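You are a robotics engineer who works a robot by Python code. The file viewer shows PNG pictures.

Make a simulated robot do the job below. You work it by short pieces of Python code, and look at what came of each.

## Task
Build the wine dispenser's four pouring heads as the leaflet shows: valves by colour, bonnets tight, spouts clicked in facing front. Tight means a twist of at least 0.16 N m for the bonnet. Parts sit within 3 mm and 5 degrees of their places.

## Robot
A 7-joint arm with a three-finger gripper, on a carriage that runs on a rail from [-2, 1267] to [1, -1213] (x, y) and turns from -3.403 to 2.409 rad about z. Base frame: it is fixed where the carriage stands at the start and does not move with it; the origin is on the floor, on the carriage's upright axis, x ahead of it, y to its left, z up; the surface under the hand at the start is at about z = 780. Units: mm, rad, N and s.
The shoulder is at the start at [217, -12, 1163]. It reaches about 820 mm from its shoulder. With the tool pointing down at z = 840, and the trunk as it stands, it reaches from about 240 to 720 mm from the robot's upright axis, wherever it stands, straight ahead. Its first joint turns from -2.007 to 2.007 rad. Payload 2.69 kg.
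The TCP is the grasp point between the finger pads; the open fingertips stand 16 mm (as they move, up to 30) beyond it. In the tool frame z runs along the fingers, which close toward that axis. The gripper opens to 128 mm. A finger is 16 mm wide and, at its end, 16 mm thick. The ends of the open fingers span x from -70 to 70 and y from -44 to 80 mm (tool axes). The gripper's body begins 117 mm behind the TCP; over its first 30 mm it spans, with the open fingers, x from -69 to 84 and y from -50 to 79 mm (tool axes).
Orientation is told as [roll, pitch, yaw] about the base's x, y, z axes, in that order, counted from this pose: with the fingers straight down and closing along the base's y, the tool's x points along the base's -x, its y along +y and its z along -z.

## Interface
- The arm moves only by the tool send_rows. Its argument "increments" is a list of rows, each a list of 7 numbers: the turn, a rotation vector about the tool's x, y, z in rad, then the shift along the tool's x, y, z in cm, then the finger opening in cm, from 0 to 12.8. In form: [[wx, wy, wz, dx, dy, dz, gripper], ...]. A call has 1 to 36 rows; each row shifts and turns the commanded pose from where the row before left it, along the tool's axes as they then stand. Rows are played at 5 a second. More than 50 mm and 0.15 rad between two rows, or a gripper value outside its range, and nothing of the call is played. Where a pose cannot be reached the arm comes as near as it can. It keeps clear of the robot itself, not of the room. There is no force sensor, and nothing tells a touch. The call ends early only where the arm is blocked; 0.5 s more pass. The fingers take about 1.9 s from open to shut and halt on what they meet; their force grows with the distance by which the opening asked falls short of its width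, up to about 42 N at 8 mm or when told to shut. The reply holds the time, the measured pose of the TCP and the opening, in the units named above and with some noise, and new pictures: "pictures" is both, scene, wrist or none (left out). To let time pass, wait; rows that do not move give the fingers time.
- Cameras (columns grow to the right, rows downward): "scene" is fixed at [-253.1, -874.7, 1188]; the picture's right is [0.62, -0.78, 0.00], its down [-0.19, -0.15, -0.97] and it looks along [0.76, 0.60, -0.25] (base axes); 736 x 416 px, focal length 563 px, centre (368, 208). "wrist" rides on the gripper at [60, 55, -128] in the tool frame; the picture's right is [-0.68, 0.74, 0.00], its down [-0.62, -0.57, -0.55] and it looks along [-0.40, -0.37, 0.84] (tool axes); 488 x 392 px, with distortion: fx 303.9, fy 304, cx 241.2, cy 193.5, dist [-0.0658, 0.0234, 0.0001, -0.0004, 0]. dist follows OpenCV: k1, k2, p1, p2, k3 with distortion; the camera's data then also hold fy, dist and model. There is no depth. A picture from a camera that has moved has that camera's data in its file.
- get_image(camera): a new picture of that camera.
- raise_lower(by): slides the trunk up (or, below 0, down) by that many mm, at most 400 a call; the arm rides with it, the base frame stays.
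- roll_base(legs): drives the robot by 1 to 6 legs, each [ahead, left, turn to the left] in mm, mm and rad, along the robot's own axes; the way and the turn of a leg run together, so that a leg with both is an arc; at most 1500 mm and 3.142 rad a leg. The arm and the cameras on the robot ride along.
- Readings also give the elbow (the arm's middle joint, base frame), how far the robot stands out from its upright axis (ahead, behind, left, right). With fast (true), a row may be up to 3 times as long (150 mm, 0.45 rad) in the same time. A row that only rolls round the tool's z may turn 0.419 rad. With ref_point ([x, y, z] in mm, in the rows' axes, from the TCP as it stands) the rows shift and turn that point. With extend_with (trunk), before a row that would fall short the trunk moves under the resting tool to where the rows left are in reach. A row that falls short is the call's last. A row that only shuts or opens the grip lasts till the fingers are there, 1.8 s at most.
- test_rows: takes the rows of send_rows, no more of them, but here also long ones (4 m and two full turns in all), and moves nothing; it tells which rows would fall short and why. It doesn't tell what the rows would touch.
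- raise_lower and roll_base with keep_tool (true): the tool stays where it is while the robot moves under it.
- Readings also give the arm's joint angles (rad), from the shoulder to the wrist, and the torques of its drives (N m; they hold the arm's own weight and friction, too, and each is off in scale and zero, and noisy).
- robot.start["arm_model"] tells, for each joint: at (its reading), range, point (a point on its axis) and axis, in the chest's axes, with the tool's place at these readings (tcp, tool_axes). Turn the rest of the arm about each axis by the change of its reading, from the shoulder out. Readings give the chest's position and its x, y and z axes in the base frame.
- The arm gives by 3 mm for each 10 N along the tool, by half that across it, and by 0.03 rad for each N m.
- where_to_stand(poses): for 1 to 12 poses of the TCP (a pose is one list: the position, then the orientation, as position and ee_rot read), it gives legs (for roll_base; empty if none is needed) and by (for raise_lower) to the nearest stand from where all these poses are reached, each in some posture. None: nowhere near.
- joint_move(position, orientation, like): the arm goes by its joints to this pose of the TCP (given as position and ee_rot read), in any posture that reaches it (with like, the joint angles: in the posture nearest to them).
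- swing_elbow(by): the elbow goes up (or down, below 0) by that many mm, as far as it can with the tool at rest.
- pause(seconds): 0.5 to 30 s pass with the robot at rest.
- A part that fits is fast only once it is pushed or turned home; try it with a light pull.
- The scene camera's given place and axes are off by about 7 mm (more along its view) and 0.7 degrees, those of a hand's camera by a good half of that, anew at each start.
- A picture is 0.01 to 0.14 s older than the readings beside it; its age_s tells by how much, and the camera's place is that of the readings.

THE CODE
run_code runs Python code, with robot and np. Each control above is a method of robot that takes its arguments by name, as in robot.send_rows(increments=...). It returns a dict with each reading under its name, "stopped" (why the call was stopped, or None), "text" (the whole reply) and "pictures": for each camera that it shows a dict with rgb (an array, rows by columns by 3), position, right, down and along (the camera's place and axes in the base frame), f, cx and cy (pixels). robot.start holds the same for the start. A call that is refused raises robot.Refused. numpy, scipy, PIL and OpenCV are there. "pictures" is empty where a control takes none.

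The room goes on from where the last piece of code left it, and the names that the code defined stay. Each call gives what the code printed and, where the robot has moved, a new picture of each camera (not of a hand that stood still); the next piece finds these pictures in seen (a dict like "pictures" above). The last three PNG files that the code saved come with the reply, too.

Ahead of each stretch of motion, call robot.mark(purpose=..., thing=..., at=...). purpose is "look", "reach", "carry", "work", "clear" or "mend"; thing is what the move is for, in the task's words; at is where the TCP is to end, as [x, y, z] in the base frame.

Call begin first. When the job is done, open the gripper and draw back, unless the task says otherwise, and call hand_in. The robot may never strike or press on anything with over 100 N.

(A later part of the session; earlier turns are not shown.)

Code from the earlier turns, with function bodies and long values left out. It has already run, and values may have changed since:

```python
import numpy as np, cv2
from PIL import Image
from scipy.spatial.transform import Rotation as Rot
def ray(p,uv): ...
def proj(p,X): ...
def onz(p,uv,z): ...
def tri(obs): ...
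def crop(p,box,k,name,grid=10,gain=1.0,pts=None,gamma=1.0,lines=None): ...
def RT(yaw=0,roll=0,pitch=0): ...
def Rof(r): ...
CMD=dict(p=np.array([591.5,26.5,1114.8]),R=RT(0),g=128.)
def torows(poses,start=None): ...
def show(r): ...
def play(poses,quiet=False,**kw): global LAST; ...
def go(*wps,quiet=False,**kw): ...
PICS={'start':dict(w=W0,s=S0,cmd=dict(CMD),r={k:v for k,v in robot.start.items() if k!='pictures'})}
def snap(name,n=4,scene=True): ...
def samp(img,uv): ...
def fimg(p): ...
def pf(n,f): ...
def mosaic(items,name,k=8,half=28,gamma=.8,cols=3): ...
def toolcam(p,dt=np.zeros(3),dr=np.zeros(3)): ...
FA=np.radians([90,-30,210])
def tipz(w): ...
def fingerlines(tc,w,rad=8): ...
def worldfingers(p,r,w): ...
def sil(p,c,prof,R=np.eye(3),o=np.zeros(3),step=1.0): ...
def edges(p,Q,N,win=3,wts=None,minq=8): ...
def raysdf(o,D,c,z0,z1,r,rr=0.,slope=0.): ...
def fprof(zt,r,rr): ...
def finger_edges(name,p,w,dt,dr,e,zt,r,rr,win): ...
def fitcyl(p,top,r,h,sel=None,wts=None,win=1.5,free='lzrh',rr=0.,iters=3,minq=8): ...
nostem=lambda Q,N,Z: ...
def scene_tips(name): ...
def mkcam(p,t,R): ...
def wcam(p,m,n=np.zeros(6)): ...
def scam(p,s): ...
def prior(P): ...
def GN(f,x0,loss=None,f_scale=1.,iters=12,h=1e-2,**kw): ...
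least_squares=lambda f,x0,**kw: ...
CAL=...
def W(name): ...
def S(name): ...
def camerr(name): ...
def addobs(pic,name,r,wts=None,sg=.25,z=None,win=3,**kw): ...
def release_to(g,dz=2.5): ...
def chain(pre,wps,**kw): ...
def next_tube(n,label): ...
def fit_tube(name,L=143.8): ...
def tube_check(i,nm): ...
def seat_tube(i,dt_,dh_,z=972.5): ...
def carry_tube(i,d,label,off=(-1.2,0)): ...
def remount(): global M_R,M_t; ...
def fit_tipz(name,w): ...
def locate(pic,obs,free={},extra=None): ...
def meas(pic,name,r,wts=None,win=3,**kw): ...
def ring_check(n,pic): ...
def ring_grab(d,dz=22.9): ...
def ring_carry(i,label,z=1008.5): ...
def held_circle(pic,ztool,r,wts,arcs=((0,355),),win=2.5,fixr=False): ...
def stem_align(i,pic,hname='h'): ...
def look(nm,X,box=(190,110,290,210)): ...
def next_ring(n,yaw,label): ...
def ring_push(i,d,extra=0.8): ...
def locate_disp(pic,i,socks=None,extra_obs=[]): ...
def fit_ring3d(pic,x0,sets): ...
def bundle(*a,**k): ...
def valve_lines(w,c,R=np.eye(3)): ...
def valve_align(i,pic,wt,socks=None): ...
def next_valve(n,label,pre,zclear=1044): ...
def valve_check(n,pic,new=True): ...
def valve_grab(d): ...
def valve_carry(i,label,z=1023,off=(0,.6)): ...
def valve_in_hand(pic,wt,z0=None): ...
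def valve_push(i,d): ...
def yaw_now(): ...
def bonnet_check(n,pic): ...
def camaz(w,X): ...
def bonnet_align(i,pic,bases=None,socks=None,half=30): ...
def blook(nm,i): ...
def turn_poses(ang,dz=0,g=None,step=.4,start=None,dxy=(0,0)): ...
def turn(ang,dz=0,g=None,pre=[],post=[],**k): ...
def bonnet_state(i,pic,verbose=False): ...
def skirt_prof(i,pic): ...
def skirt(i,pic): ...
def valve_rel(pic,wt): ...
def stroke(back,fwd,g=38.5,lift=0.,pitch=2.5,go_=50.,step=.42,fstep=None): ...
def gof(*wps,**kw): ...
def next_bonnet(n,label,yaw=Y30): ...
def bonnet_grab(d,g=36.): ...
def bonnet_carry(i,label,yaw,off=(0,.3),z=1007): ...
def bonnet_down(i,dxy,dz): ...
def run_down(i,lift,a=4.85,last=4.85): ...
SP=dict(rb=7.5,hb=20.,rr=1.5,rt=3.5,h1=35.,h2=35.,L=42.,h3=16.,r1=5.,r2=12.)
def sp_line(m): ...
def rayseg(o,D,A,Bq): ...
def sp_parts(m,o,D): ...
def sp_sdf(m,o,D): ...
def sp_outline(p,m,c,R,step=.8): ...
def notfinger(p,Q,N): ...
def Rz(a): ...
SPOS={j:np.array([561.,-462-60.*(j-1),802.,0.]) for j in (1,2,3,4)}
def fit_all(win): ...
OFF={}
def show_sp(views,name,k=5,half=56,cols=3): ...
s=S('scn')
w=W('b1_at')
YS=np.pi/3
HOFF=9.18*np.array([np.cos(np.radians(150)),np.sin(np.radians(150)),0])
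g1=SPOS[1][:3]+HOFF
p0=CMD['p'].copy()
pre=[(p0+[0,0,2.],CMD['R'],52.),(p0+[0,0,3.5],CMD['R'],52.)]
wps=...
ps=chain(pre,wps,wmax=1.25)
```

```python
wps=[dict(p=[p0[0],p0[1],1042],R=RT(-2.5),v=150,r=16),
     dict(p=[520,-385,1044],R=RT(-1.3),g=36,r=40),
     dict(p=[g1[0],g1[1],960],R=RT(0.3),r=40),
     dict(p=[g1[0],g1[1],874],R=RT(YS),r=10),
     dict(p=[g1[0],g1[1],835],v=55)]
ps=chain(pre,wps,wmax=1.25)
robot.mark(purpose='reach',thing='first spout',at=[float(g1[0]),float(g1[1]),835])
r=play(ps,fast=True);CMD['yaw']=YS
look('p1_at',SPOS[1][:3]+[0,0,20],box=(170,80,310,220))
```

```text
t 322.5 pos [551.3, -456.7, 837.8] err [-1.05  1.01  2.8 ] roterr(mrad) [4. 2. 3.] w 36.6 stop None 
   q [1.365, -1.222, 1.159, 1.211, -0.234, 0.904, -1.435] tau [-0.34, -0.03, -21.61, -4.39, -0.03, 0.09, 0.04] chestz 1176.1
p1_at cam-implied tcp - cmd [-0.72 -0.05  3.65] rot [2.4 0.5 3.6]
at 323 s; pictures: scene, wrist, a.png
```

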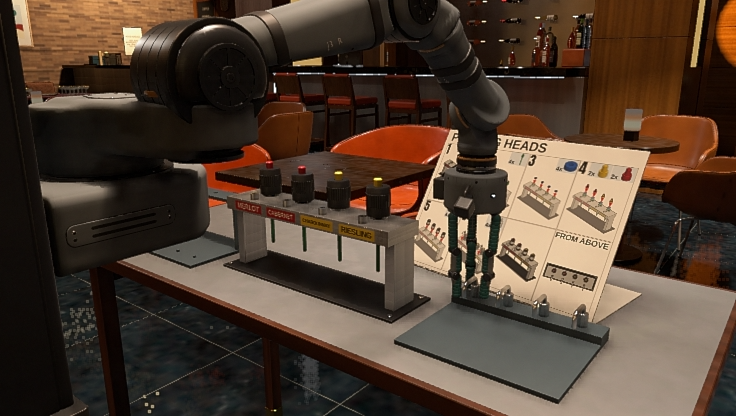

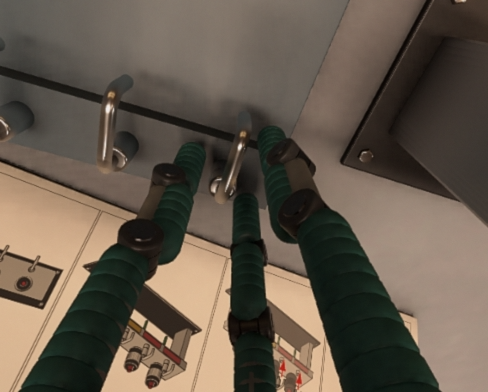

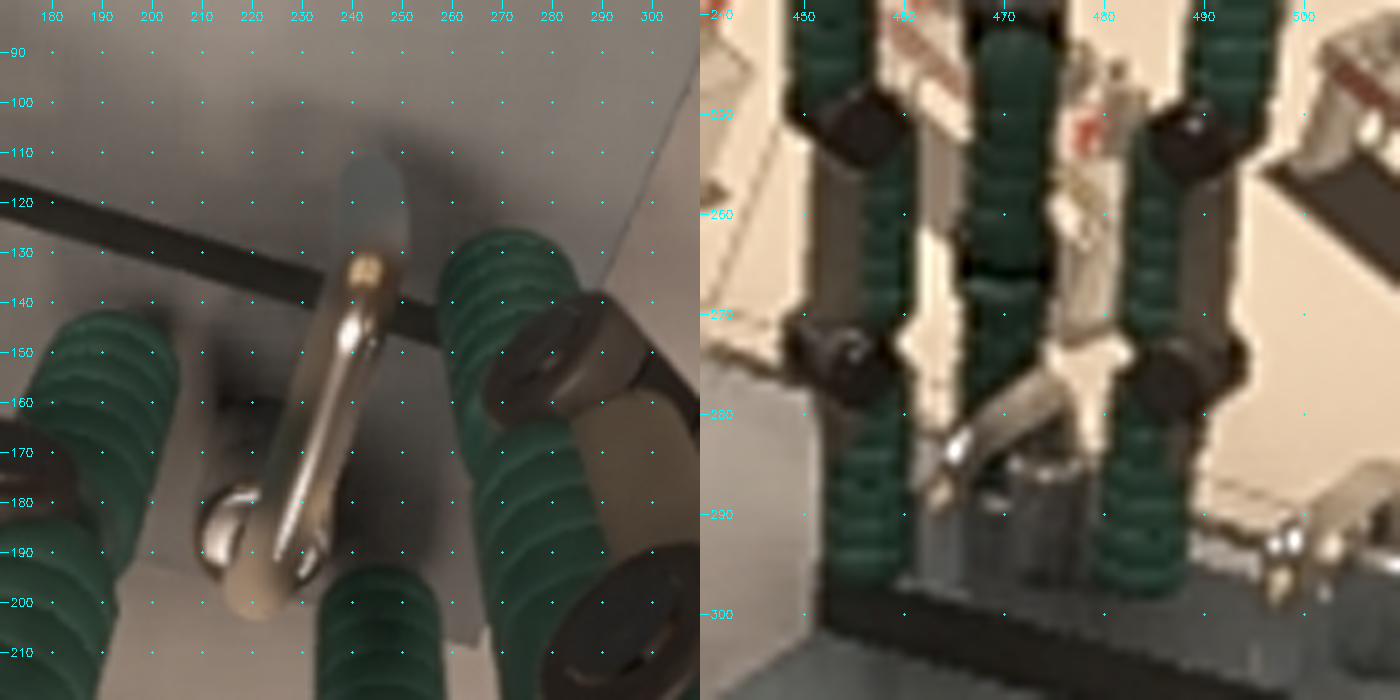

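```python
def finger_mask(p,X0,Q,tcp,Rt,w):
    """True where the ray through Q is not hidden by (or next to) a finger; X0: rough target point"""
    o=Rt.T@(p['position']-tcp);D=ray(p,Q)@Rt;ok=np.ones(len(Q),bool);tz=float(tipz(w))
    for a in (90,210,330):
        u=np.array([np.cos(np.radians(a)),np.sin(np.radians(a)),0]);c=(w/2+8.1)*u
        if (o-c)[:2]@(o-Rt.T@(X0-tcp))[:2]>np.sum((o-Rt.T@(X0-tcp))[:2]**2)+4*np.linalg.norm((o-Rt.T@(X0-tcp))[:2]): continue
        ok&=rayseg(o,D,c+[0,0,tz-5],c+[0,0,tz-90])>9.3
        ok&=rayseg(o,D,c+[0,0,tz-38],c+8*u+[0,0,tz-38])>12
        ok&=rayseg(o,D,c+4*u+[0,0,tz-80],c+8*u+[0,0,tz-80])>13
    return ok
def sp_obs(p,c,R,hand,win,minq=6,step=.8):
    Q,N,Kk=sp_outline(p,SP,c,R,step=step)
    k=finger_mask(p,c,Q,*hand)&(Q[:,0]>3)&(Q[:,0]<p['rgb'].shape[1]-4)&(Q[:,1]>3)&(Q[:,1]<p['rgb'].shape[0]-4)
    Q,N=Q[k],N[k]
    E,ok=edges(p,Q,N,win,None,minq)
    return E[ok]
def sp_show(items,name,k=7,half=52,cols=2,gamma=.6):
    it=[]
    for p,c,R,E in items:
        Q,N,_=sp_outline(p,SP,c,R,step=1.)
        ls=[np.array([q+.3*np.array([n[1],-n[0]]),q-.3*np.array([n[1],-n[0]])]) for q,n in zip(Q,N)]
        uv=proj(p,c+R@[-17,0,17]);sc=p['rgb'].shape[1]>600;hf=half//2 if sc else half;kk=k*2 if sc else k
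        a=np.pad(p['rgb'],((hf+2,hf+2),(hf+2,hf+2),(0,0)));x,y=int(round(uv[0])),int(round(uv[1]))
        im=crop(a,(x+2,y+2,x+2*hf+2,y+2*hf+2),kk,None,grid=0,gamma=gamma,lines=[l+hf+2 for l in ls])
        for u,v in E: cv2.circle(im,(int((u+hf-x+.5)*kk),int((v+hf-y+.5)*kk)),1,(0,255,0),-1)
        it.append(im)
    while len(it)%cols: it.append(it[0]*0)
    Image.fromarray(np.vstack([np.hstack(it[i:i+cols]) for i in range(0,len(it),cols)])).save(name)
def sp_tray(pic,js,show_=True):
    """spouts standing upright in the strip, in the frame of the picture's own hand pose"""
    w=W(pic);hand=(w['tcp'],w['Rt'],PICS[pic]['r']['gripper_width'])
    x=np.r_[801.1,np.concatenate([[SPOS[j][0],SPOS[j][1],0] for j in js])]
    un=lambda x,i:(np.array([x[1+3*i],x[2+3*i],x[0]]),Rz(x[3+3*i]/40))
    for win in (3,2,1.3):
        Es=[sp_obs(w,*un(x,i),hand,win) for i in range(len(js))];Ds=[ray(w,E) for E in Es]
        def f(y):
            o=[]
            for i,D in enumerate(Ds):
                c,R=un(y,i);o.append(sp_sdf(SP,R.T@(w['position']-c),D@R))
            o.append([(y[0]-801.1)*1.0])
            for i in range(1,len(js)): o.append((y[1+3*i:3+3*i]-y[1:3]-(SPOS[js[i]]-SPOS[js[0]])[:2])*1.5)
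            return np.concatenate(o)
        ob=GN(f,x,loss='s',f_scale=.15,iters=5,h=.03);x=ob.x
    for i,j in enumerate(js):
        c,R=un(x,i);print(' spout',j,c,'yaw %.3f'%(x[3+3*i]/40),'n',len(Es[i]))
    print(' med',np.median(np.abs(ob.fun)).round(3),'tcp',w['tcp'])
    if show_: sp_show([(w,*un(x,i),Es[i]) for i in range(len(js))],'b.png')
    return un(x,0)[0],x[3]/40
locate('p1_at',[])
c1,y1=sp_tray('p1_at',[1,2])
```

```text
locate p1_at res [] true-cmd [-0.88  0.48  3.22] rot [3.  1.4 3.3]
 spout 1 [ 560.5  -462.61  801.47] yaw 0.006 n 197
 spout 2 [ 560.76 -522.75  801.47] yaw 0.002 n 296
 med 0.068 tcp [ 551.47 -457.23  838.22]
at 323 s; pictures: b.png
```

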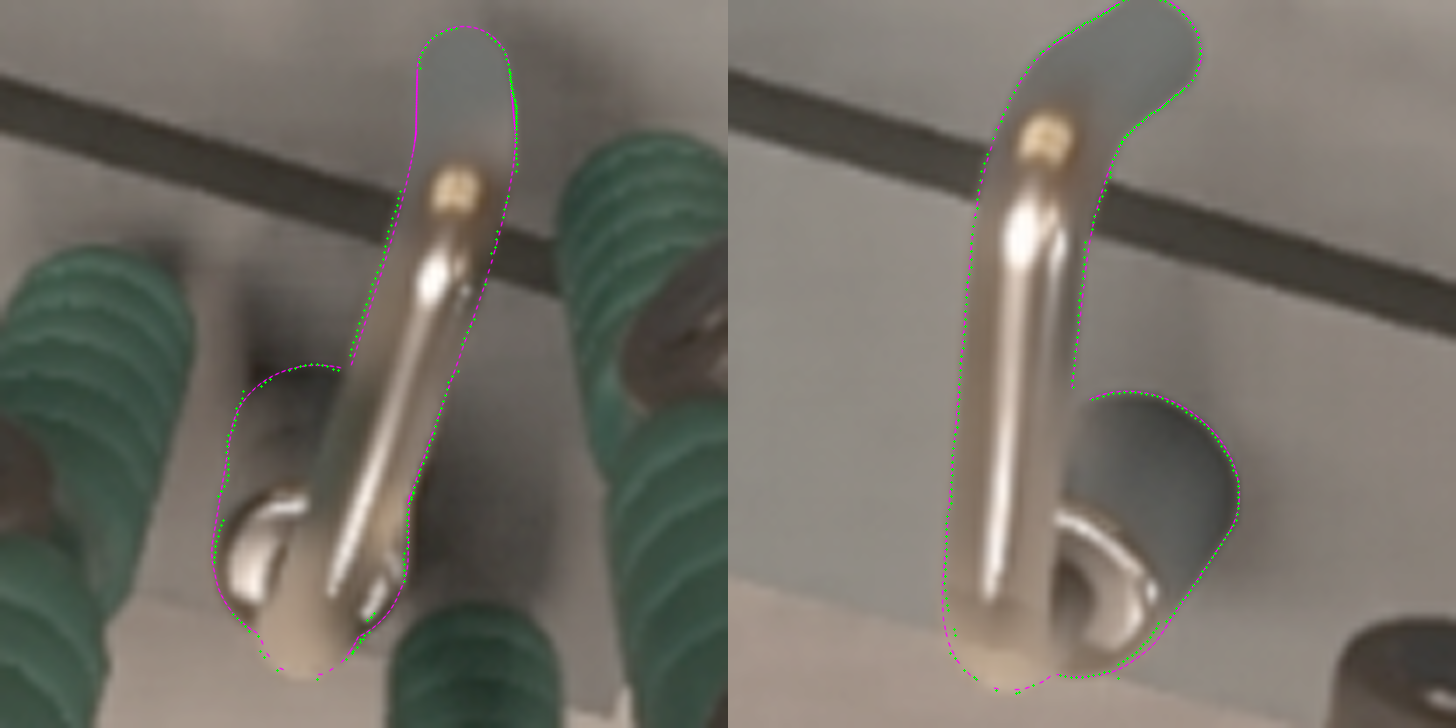

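```python
YS=np.radians(57.); HOFF=9.18*np.array([np.cos(np.radians(147)),np.sin(np.radians(147)),0])
tgt=np.array([553.3,-458.0,831.9])
p=CMD['p'].copy()
r=play([((p+tgt)/2,RT(YS+.02),30.),(tgt,RT(YS),26.)]);CMD['yaw']=YS
look('p1_near',SPOS[1][:3]+[0,0,20],box=(170,80,310,220))
locate('p1_near',[]);c1,y1=sp_tray('p1_near',[1,2]);w=W('p1_near');print('needed shift',c1+HOFF+[0,0,33]-w['tcp'])
```

```text
t 323.4 pos [552.8, -457.4, 833.2] err [-0.5  0.6  1.3] roterr(mrad) [3. 3. 1.] w 26.5 stop None 
   q [1.365, -1.22, 1.166, 1.208, -0.232, 0.899, -1.382] tau [-0.59, -0.25, -21.39, -4.42, 0.04, 0.02, 0.04] chestz 1176.1
p1_near cam-implied tcp - cmd [-0.25  0.37  3.55] rot [2.9 0.4 1.6]
 locate p1_near res [] true-cmd [-0.38  0.48  2.44] rot [2.9 1.5 1.4]
 spout 1 [ 561.61 -462.55  800.76] yaw 0.006 n 176
 spout 2 [ 561.71 -522.54  800.76] yaw -0.001 n 304
 med 0.07 tcp [ 552.92 -457.52  834.34]
needed shift [ 0.99 -0.03 -0.57]
at 323 s; pictures: scene, wrist, a.png, b.png
```

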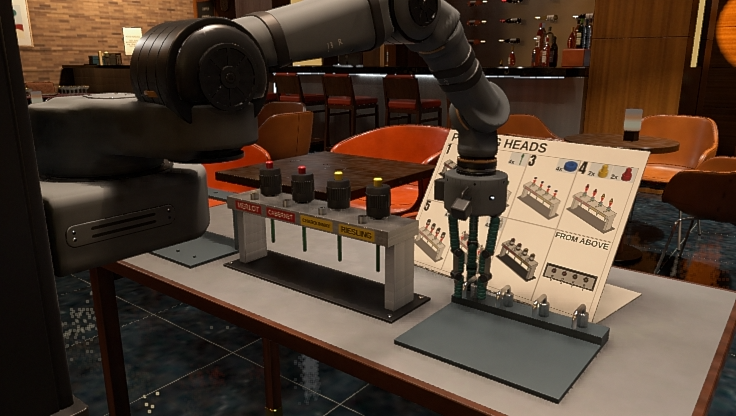

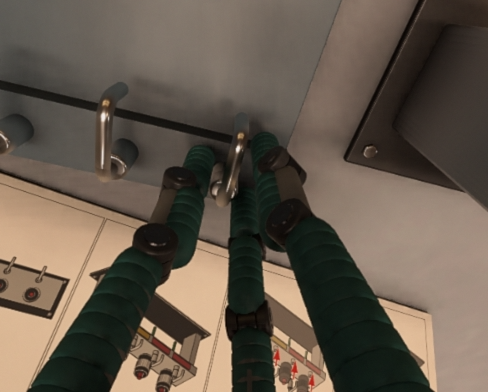

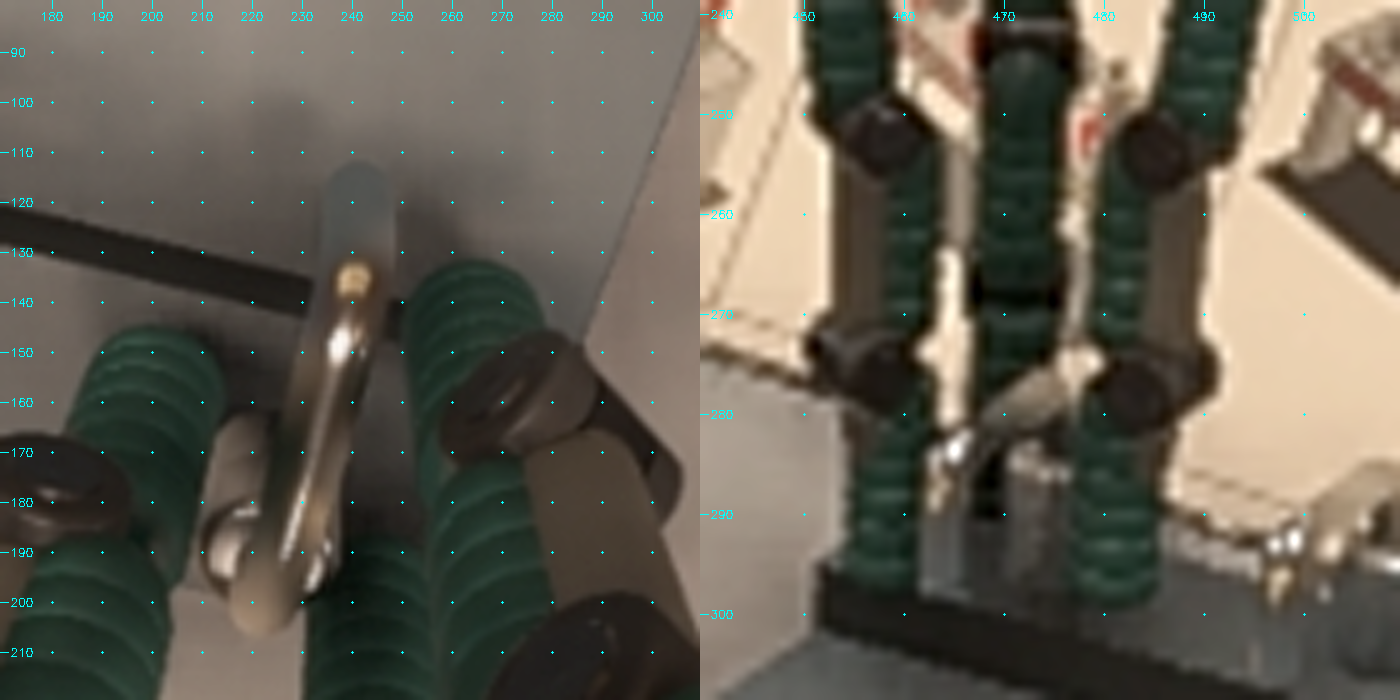

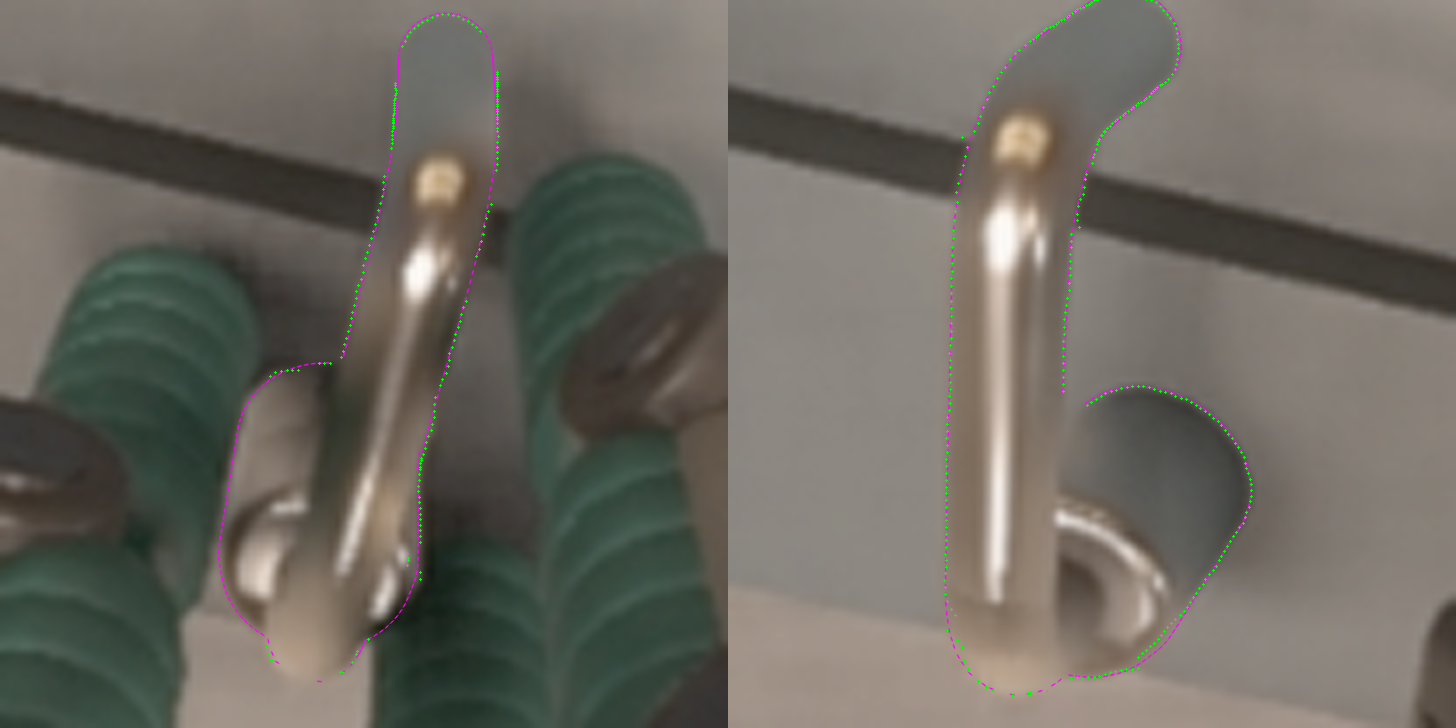

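```python
tgt=CMD['p']+[0.8,0,0]
r=play([(tgt,CMD['R'],23.),(tgt,CMD['R'],15.),(tgt,CMD['R'],15.)])
look('p1_grip',SPOS[1][:3]+[0,0,20],box=(170,80,310,220))
def sp_hand(pic,prior,sig=(1.5,1.5,.6,25,25,100),show_=True,scene=False,wins=(3,2,1.3)):
    """spout pose relative to the tool: prior = (c_tool, R_tool). returns world & tool poses"""
    w=W(pic);hand=(w['tcp'],w['Rt'],PICS[pic]['r']['gripper_width'])
    c0=w['tcp']+w['Rt']@prior[0];R0=w['Rt']@prior[1];x=np.zeros(6)
    def un(x):
        dR=Rot.from_rotvec(x[3:]/40).as_matrix();R=dR@R0;piv=c0+R0@[0,0,12]
        return piv+x[:3]-R@[0,0,12],R
    sg=np.array(sig,float);sg[3:]*=.04
    for win in wins:
        E=sp_obs(w,*un(x),hand,win);D=ray(w,E)
        def f(y):
            c,R=un(y);return np.r_[sp_sdf(SP,R.T@(w['position']-c),D@R),y/sg*.5]
        ob=GN(f,x,loss='s',f_scale=.15,iters=5,h=.03);x=ob.x
    c,R=un(x);print(' spout base',c,'rot(mrad)',(Rot.from_matrix(R).as_rotvec()*1000).round(0),'shift',x[:3],'n',len(E),'med %.3f'%np.median(np.abs(ob.fun)),'rel tcp',c-w['tcp'])
    if show_: sp_show([(w,c,R,E),(S(pic),c,R,[])],'b.png')
    return c,R,(w['Rt'].T@(c-w['tcp']),w['Rt'].T@R)
locate('p1_grip',[]);c2,_=sp_tray('p1_grip',[2],show_=False)
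w=W('p1_grip');c,R,INH=sp_hand('p1_grip',(w['Rt'].T@(c2+SPOS[1][:3]-SPOS[2][:3]-w['tcp']),w['Rt'].T))
```

```text
t 329.2 pos [553.2, -458.2, 836.1] err [-0.9 -0.2  4.2] roterr(mrad) [-1. -2.  4.] w 19.2 stop None 
   q [1.36, -1.216, 1.166, 1.203, -0.236, 0.897, -1.379] tau [-0.75, -1.34, -20.89, -3.59, 0.61, 0.64, 0.05] chestz 1176.1
p1_grip cam-implied tcp - cmd [-0.68 -0.71  1.98] rot [-0.2  0.6  1.8]
 locate p1_grip res [] true-cmd [-0.79 -0.46  3.08] rot [-0.6 -0.5  2.9]
 spout 2 [ 560.39 -523.04  800.64] yaw 0.004 n 307
 med 0.048 tcp [ 553.31 -458.46  834.98]
 spout base [ 559.83 -462.04  804.44] rot(mrad) [ 94. -39. -32.] shift [-0.85 -0.02  3.74] n 96 med 0.208 rel tcp [  6.52  -3.59 -30.54]
at 329 s; pictures: scene, wrist, a.png, b.png
```

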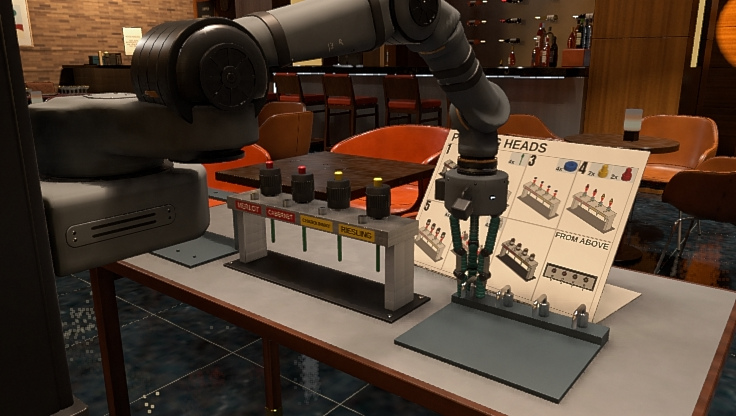

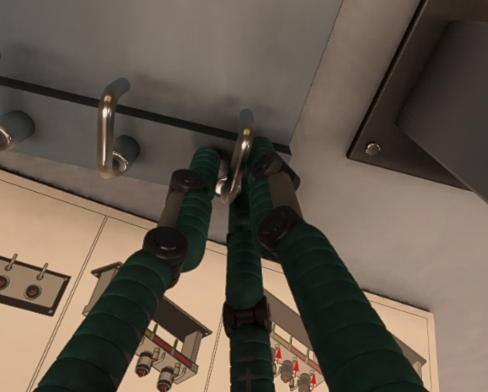

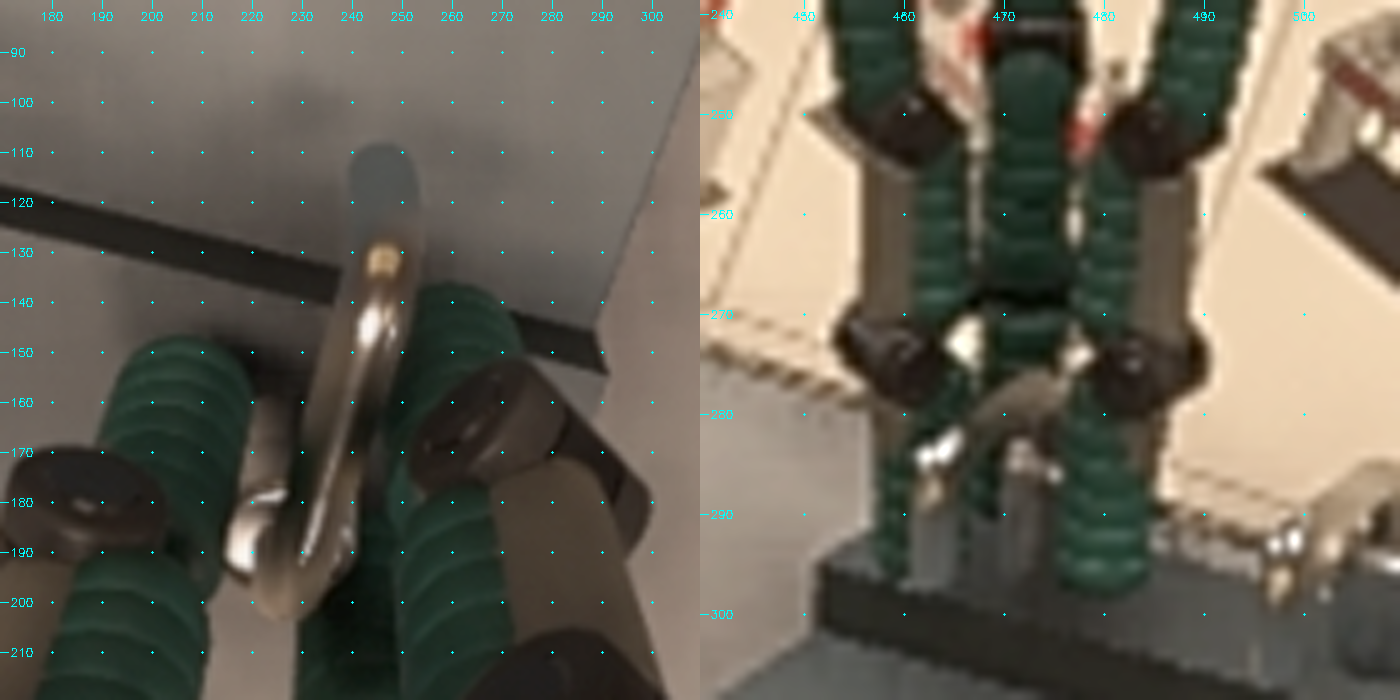

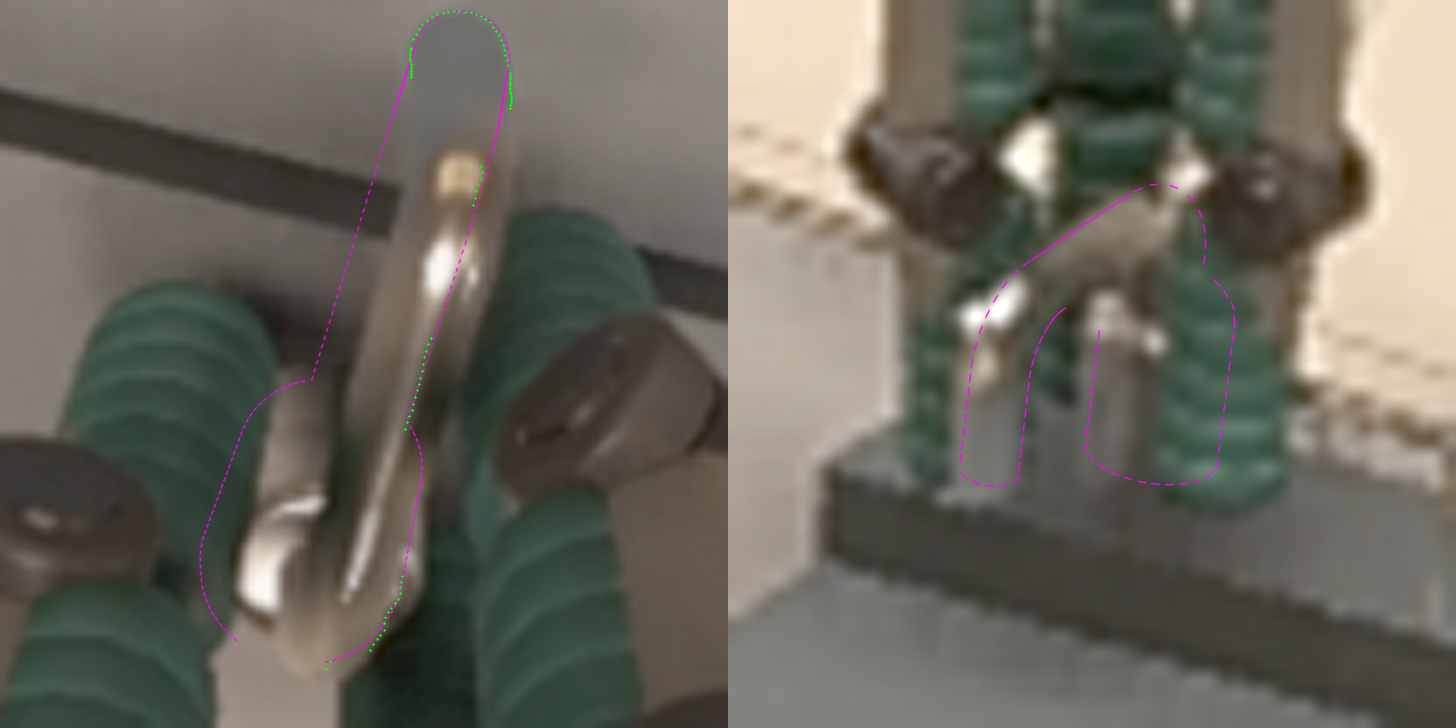

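```python
def sp_score(w,c,R,hand):
    Q,N,Kk=sp_outline(w,SP,c,R,step=1.5);k=finger_mask(w,c,Q,*hand);Q,N=Q[k],N[k];img=fimg(w)
    g=np.linalg.norm(samp(img,Q-.6*N)-samp(img,Q+.6*N),axis=1)
    return np.minimum(g,20).mean()
hand=(w['tcp'],w['Rt'],19.2);c0=c2+SPOS[1][:3]-SPOS[2][:3];print(c0,c0-w['tcp'])
res=[]
for dx in np.arange(-3,1.1,1.):
    for dy in np.arange(-1,4.1,.7):
        for ya in (-.06,0,.06):
            res.append((sp_score(w,c0+[dx,dy,0],Rz(ya),hand),dx,dy,ya))
res.sort(reverse=True);print(np.round(res[:6],2))
_,dx,dy,ya=res[0]
c,R,INH=sp_hand('p1_grip',(w['Rt'].T@(c0+[dx,dy,0]-w['tcp']),w['Rt'].T@Rz(ya)),wins=(2,1.5,1.2))
Image.fromarray(np.hstack([crop(W(n),(190,100,290,220),7,None,gamma=.55) for n in ('p1_near','p1_grip')])).save('a.png')
```

```text
[ 560.19 -463.14  800.64] [  6.88  -4.68 -34.34]
[[11.74  0.    1.1   0.  ]
 [11.34 -1.    1.1   0.  ]
 [10.03  0.    1.8   0.  ]
 [ 9.78  0.   -1.   -0.06]
 [ 9.72  1.   -0.3  -0.06]
 [ 9.28 -2.    3.2   0.06]]
 spout base [ 559.68 -462.24  800.89] rot(mrad) [-15.   5.  -1.] shift [-0.45 -0.02  0.25] n 113 med 0.066 rel tcp [  6.37  -3.78 -34.09]
at 329 s; pictures: b.png, a.png
```

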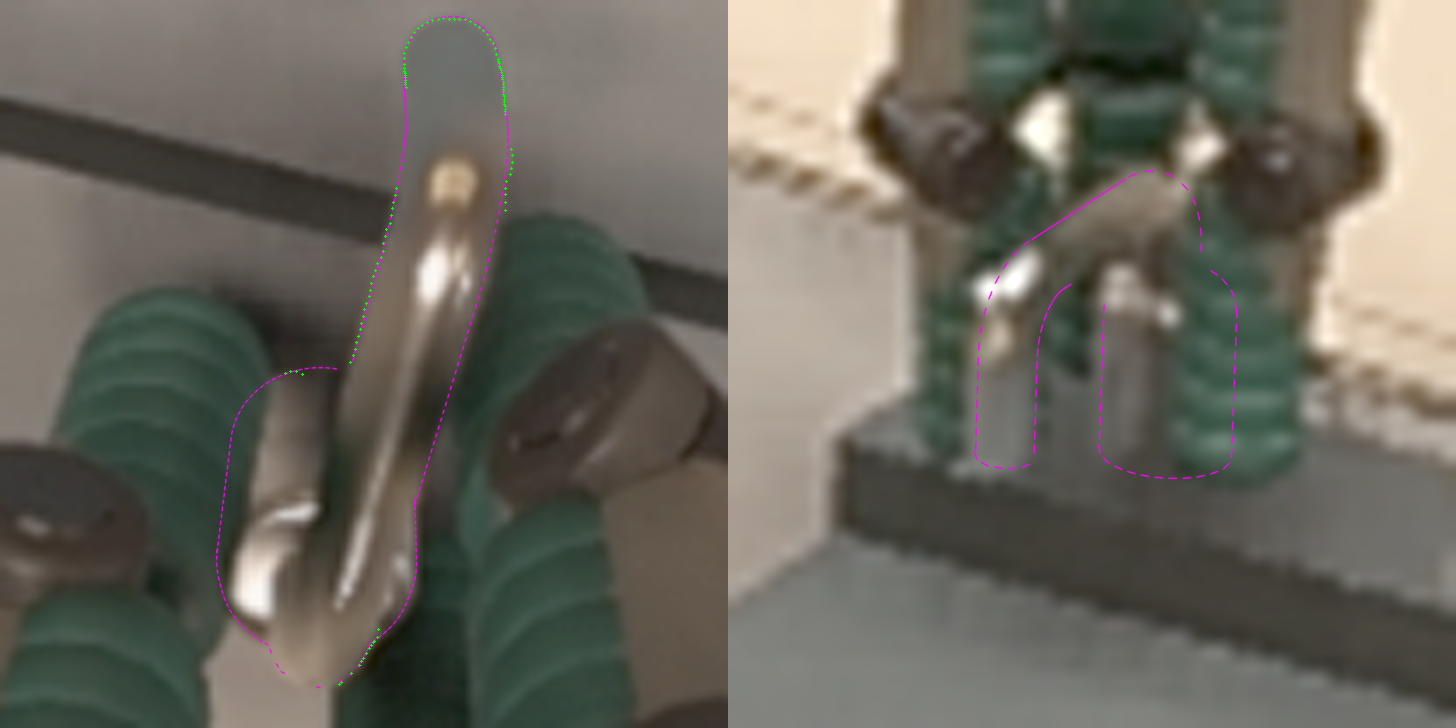

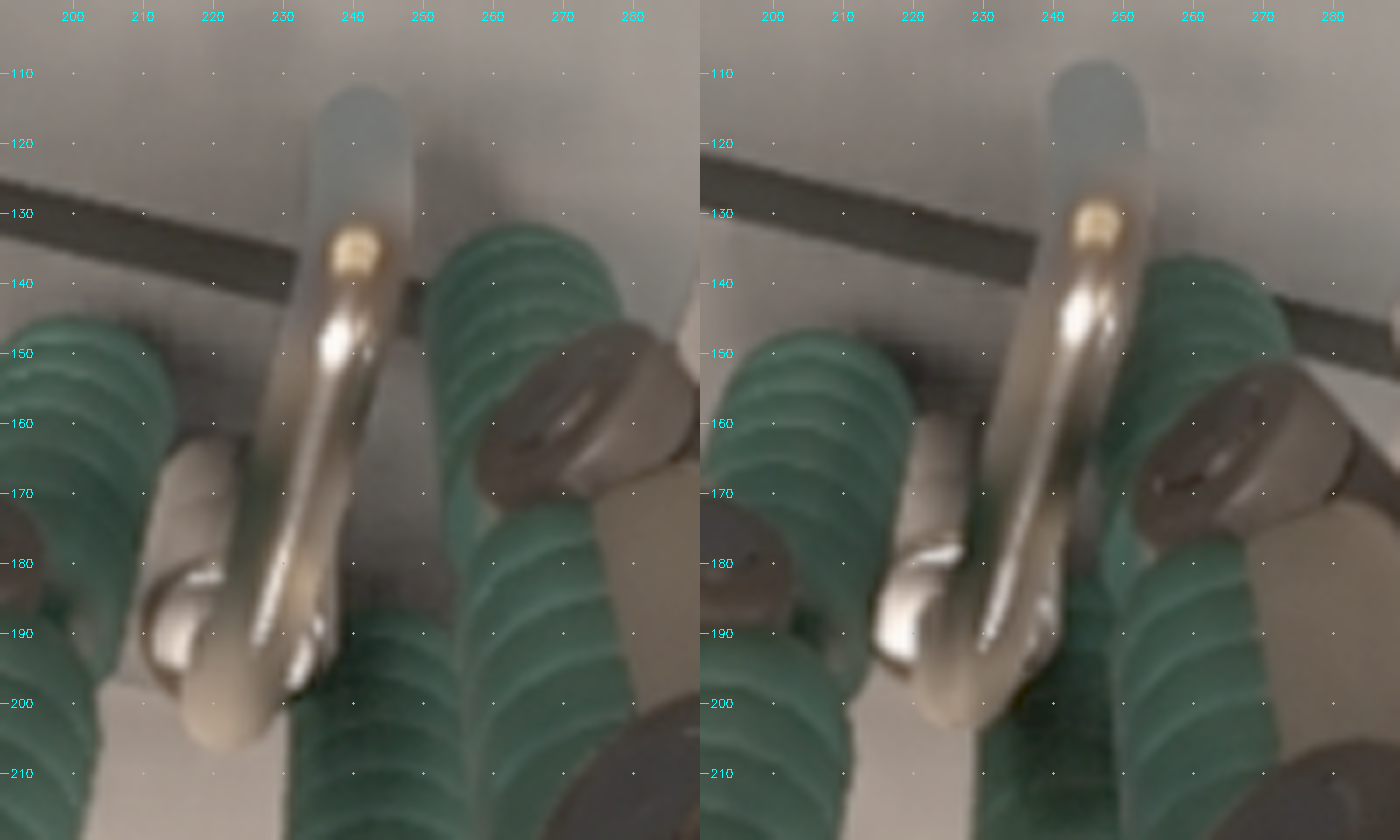

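```python
LAST=robot.pause(seconds=2.);show(LAST)
snap('p1_grip2');locate('p1_grip2',[]);c2,_=sp_tray('p1_grip2',[2],show_=False)
c,R,INH2=sp_hand('p1_grip2',INH,wins=(2.5,1.5,1.2))
Image.fromarray(np.hstack([crop(W(n),(190,100,290,220),7,None,gamma=.55) for n in ('p1_grip','p1_grip2')])).save('a.png')
```

```text
t 331.2 pos [553.2, -458.2, 836.2] err [-0.9 -0.2  4.3] roterr(mrad) [0. 0. 4.] w 19.2 stop None 
   q [1.36, -1.216, 1.166, 1.203, -0.236, 0.897, -1.379] tau [-0.82, -1.35, -20.71, -3.4, 0.63, 0.59, 0.08] chestz 1176.1
 locate p1_grip2 res [] true-cmd [-0.8  -0.46  3.13] rot [-0.1  0.4  2.8]
 spout 2 [ 560.39 -523.02  800.7 ] yaw 0.003 n 305
 med 0.048 tcp [ 553.3  -458.46  835.03]
 spout base [ 559.63 -462.21  801.02] rot(mrad) [-15.   5.  -1.] shift [-0.02  0.    0.09] n 108 med 0.063 rel tcp [  6.33  -3.76 -34.01]
at 331 s; pictures: scene, wrist, b.png, a.png
```

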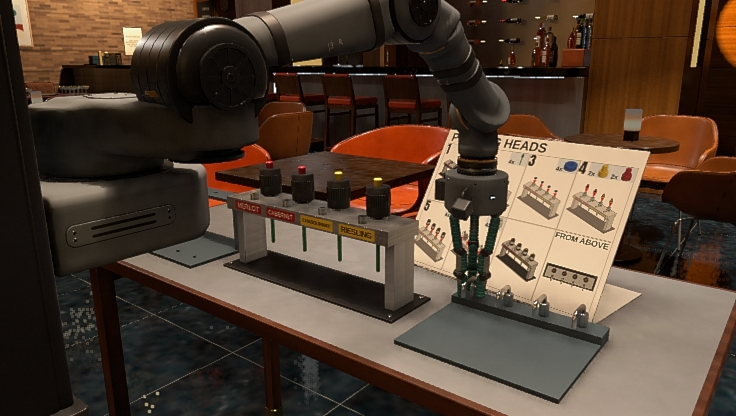

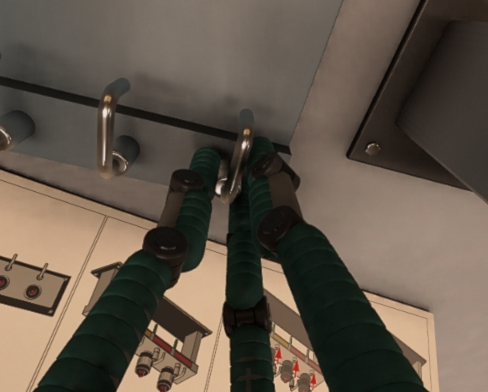

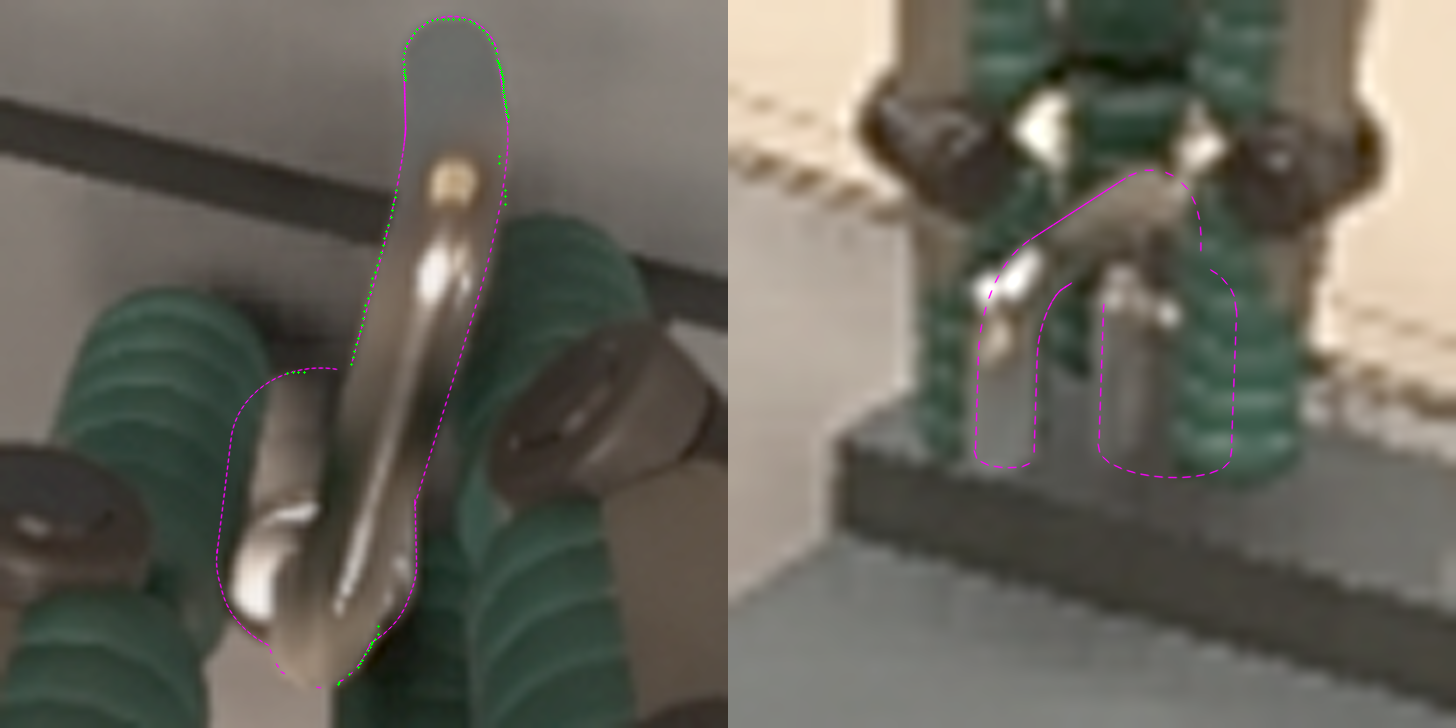

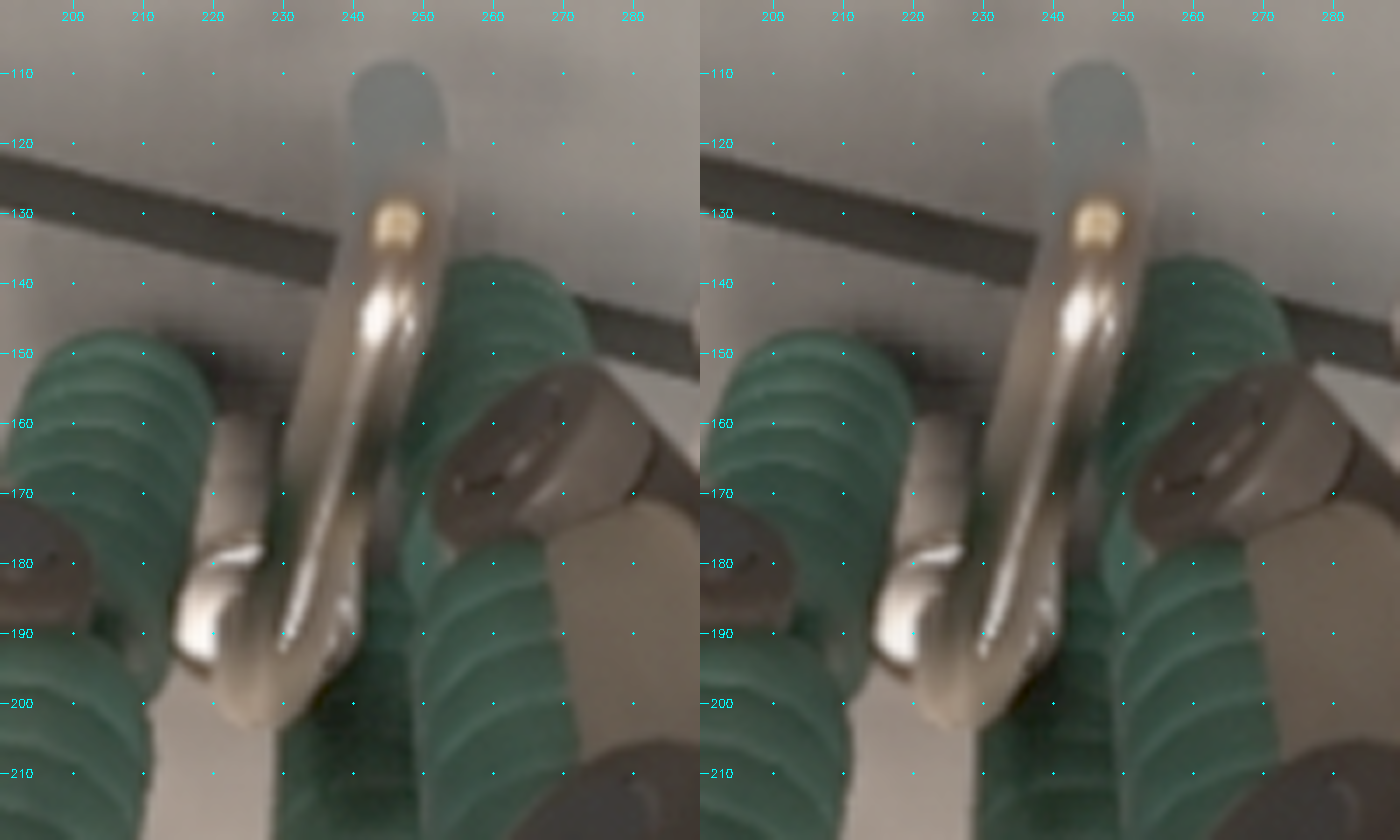

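```python
p=CMD['p'].copy();s1=CAL['pts']['sock1']
robot.mark(purpose='carry',thing='first spout to the Merlot socket',at=[float(s1[0]-6.4),float(s1[1]+3.8),975.5])
r=go(dict(p=p+[0.2,-0.6,5],v=40,r=2),dict(p=p+[0.2,-0.6,22],v=50,r=4),dict(p=p+[0.2,-0.6,48],v=100))
look('p1_up',CMD['p']+[6,-4,-20],box=(170,80,310,220));locate('p1_up',[])
c,R,INH3=sp_hand('p1_up',INH2,wins=(3,2,1.2))
```

```text
t 332.7 pos [552.7, -456.8, 883.2] err [-1.6  1.8  3.3] roterr(mrad) [2. 1. 2.] w 19.2 stop None 
   q [1.351, -1.204, 1.045, 1.246, -0.262, 0.993, -1.412] tau [-0.62, 0.05, -21.62, -4.82, -0.08, 0.1, 0.07] chestz 1176.1
p1_up cam-implied tcp - cmd [-1.35 -0.41  3.9 ] rot [2.  2.1 0.8]
 locate p1_up res [] true-cmd [-1.48  0.69  3.6 ] rot [2.  1.6 1.4]
 spout base [ 558.89 -462.32  849.56] rot(mrad) [-33.   4. -12.] shift [-0.24 -0.47  0.07] n 152 med 0.081 rel tcp [  6.07  -4.41 -33.94]
at 333 s; pictures: scene, wrist, a.png, b.png
```

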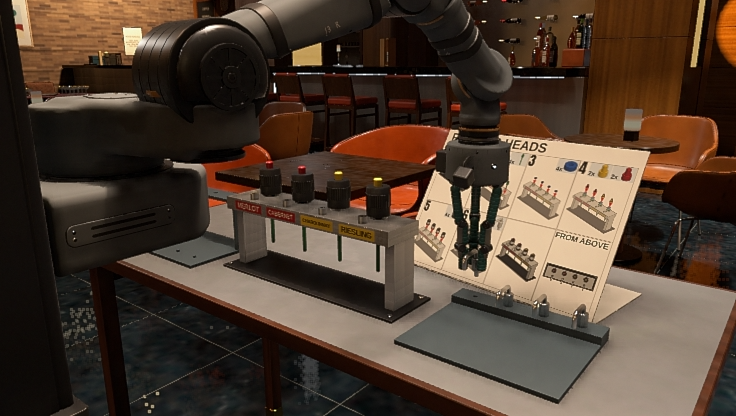

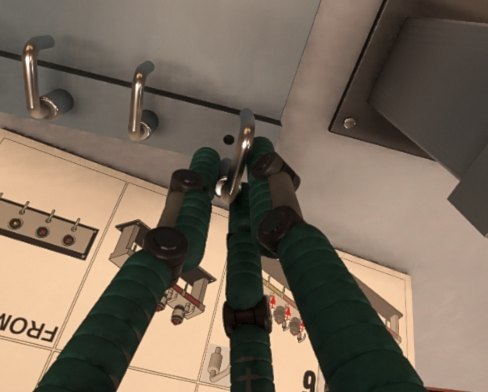

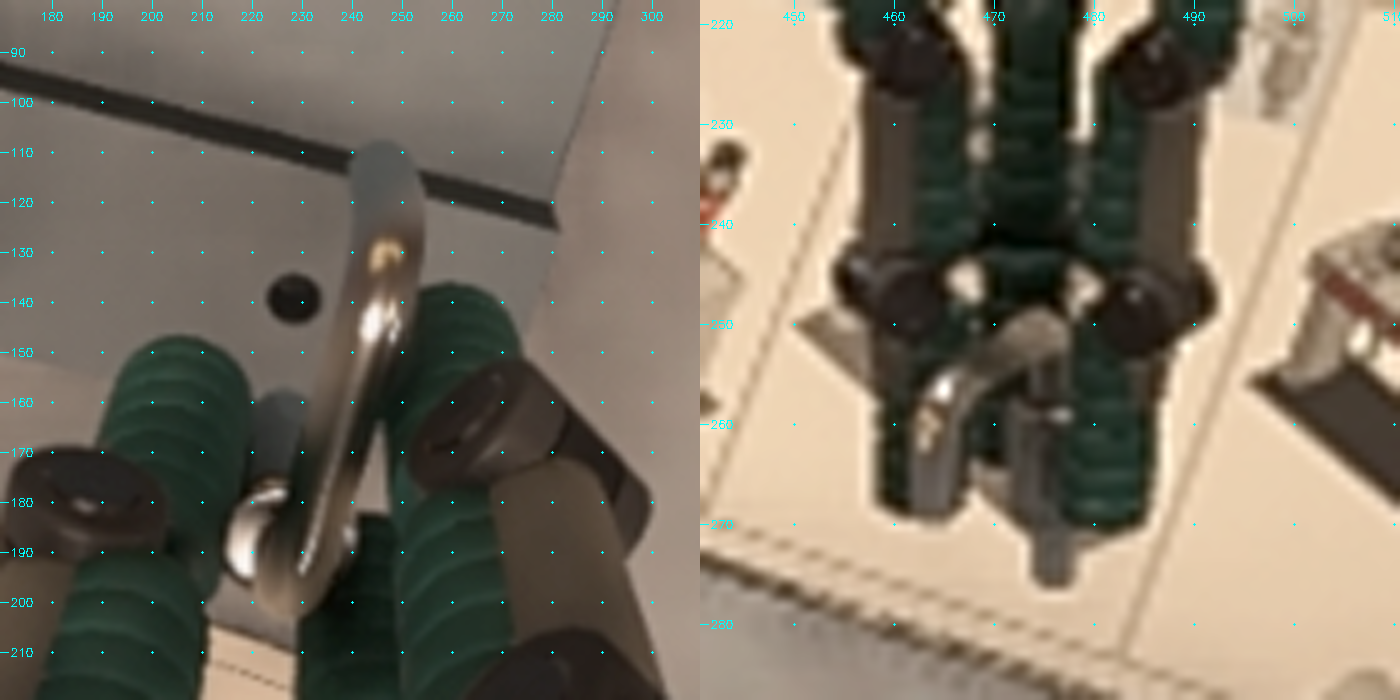

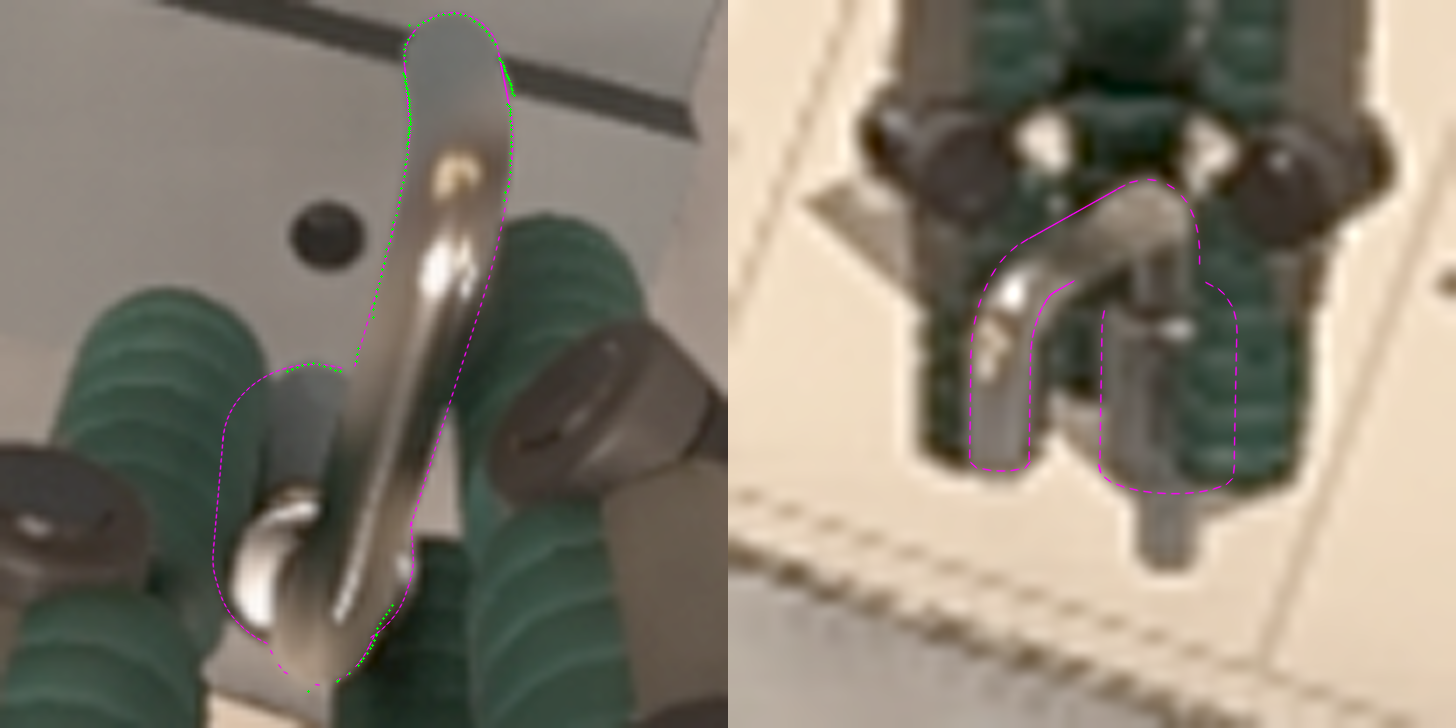

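```python
PL=dict(r=3.8,l=10.,ch=1.)
def plug_outline(p,c,R,step=.4):
    q,nn,Z=sil(p,[0,0],[(-PL['l'],PL['r']-PL['ch']),(-PL['l']+PL['ch'],PL['r']),(0,PL['r'])],R,c,step)
    o=R.T@(p['position']-c);k=(Z<-.5)&(sp_sdf(SP,o,ray(p,q)@R)>1.5)
    return q[k],nn[k]
def plug_sdf(o,D): return raysdf(o,D,[0,0,0],-PL['l'],5,PL['r'],1.4)
def fing_sdf(p,D,tcp,Rt,w,a,rf=7.8):
    F=np.diag([1,-1,-1.]);Rq=Rt@F;o=Rq.T@(p['position']-tcp);u=F@np.array([np.cos(np.radians(a)),np.sin(np.radians(a)),0])*(w/2+8.1);tz=float(tipz(w))
    return raysdf(o,D@Rq,u,-tz,-tz+30,rf,2.5)
print(FA if 'FA' in globals() else None)
w=W('p1_up');s=S('p1_up')
for a in (90,210,330):
    u=np.array([np.cos(np.radians(a)),np.sin(np.radians(a)),0]);print(a,(w['Rt']@u).round(2),np.degrees(np.arctan2(*(w['Rt']@u)[1::-1])).round())
q,n=plug_outline(s,c,R)
ls=[q]
for a in (90,210,330):
    u=np.array([np.cos(np.radians(a)),np.sin(np.radians(a)),0])*(19.2/2+8.1);tz=float(tipz(19.2))
    ls.append(sil(s,u,[(tz,5.5),(tz-2.5,7.8),(tz-30,7.8)],w['Rt'],w['tcp'],.5)[0])
Q,N,_=sp_outline(s,SP,c,R,step=.5)
Image.fromarray(np.hstack([crop(s,(452,240,492,282),18,None,gamma=.8,lines=ls),crop(s,(452,240,492,282),18,None,gamma=.8,pts=Q)])).save('a.png')
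```

```text
[ 1.57 -0.52  3.67]
90 [-0.84  0.54  0.  ] 147.0
210 [ 0.89  0.46 -0.  ] 27.0
330 [-0.05 -1.   -0.  ] -93.0
at 333 s; pictures: a.png
```

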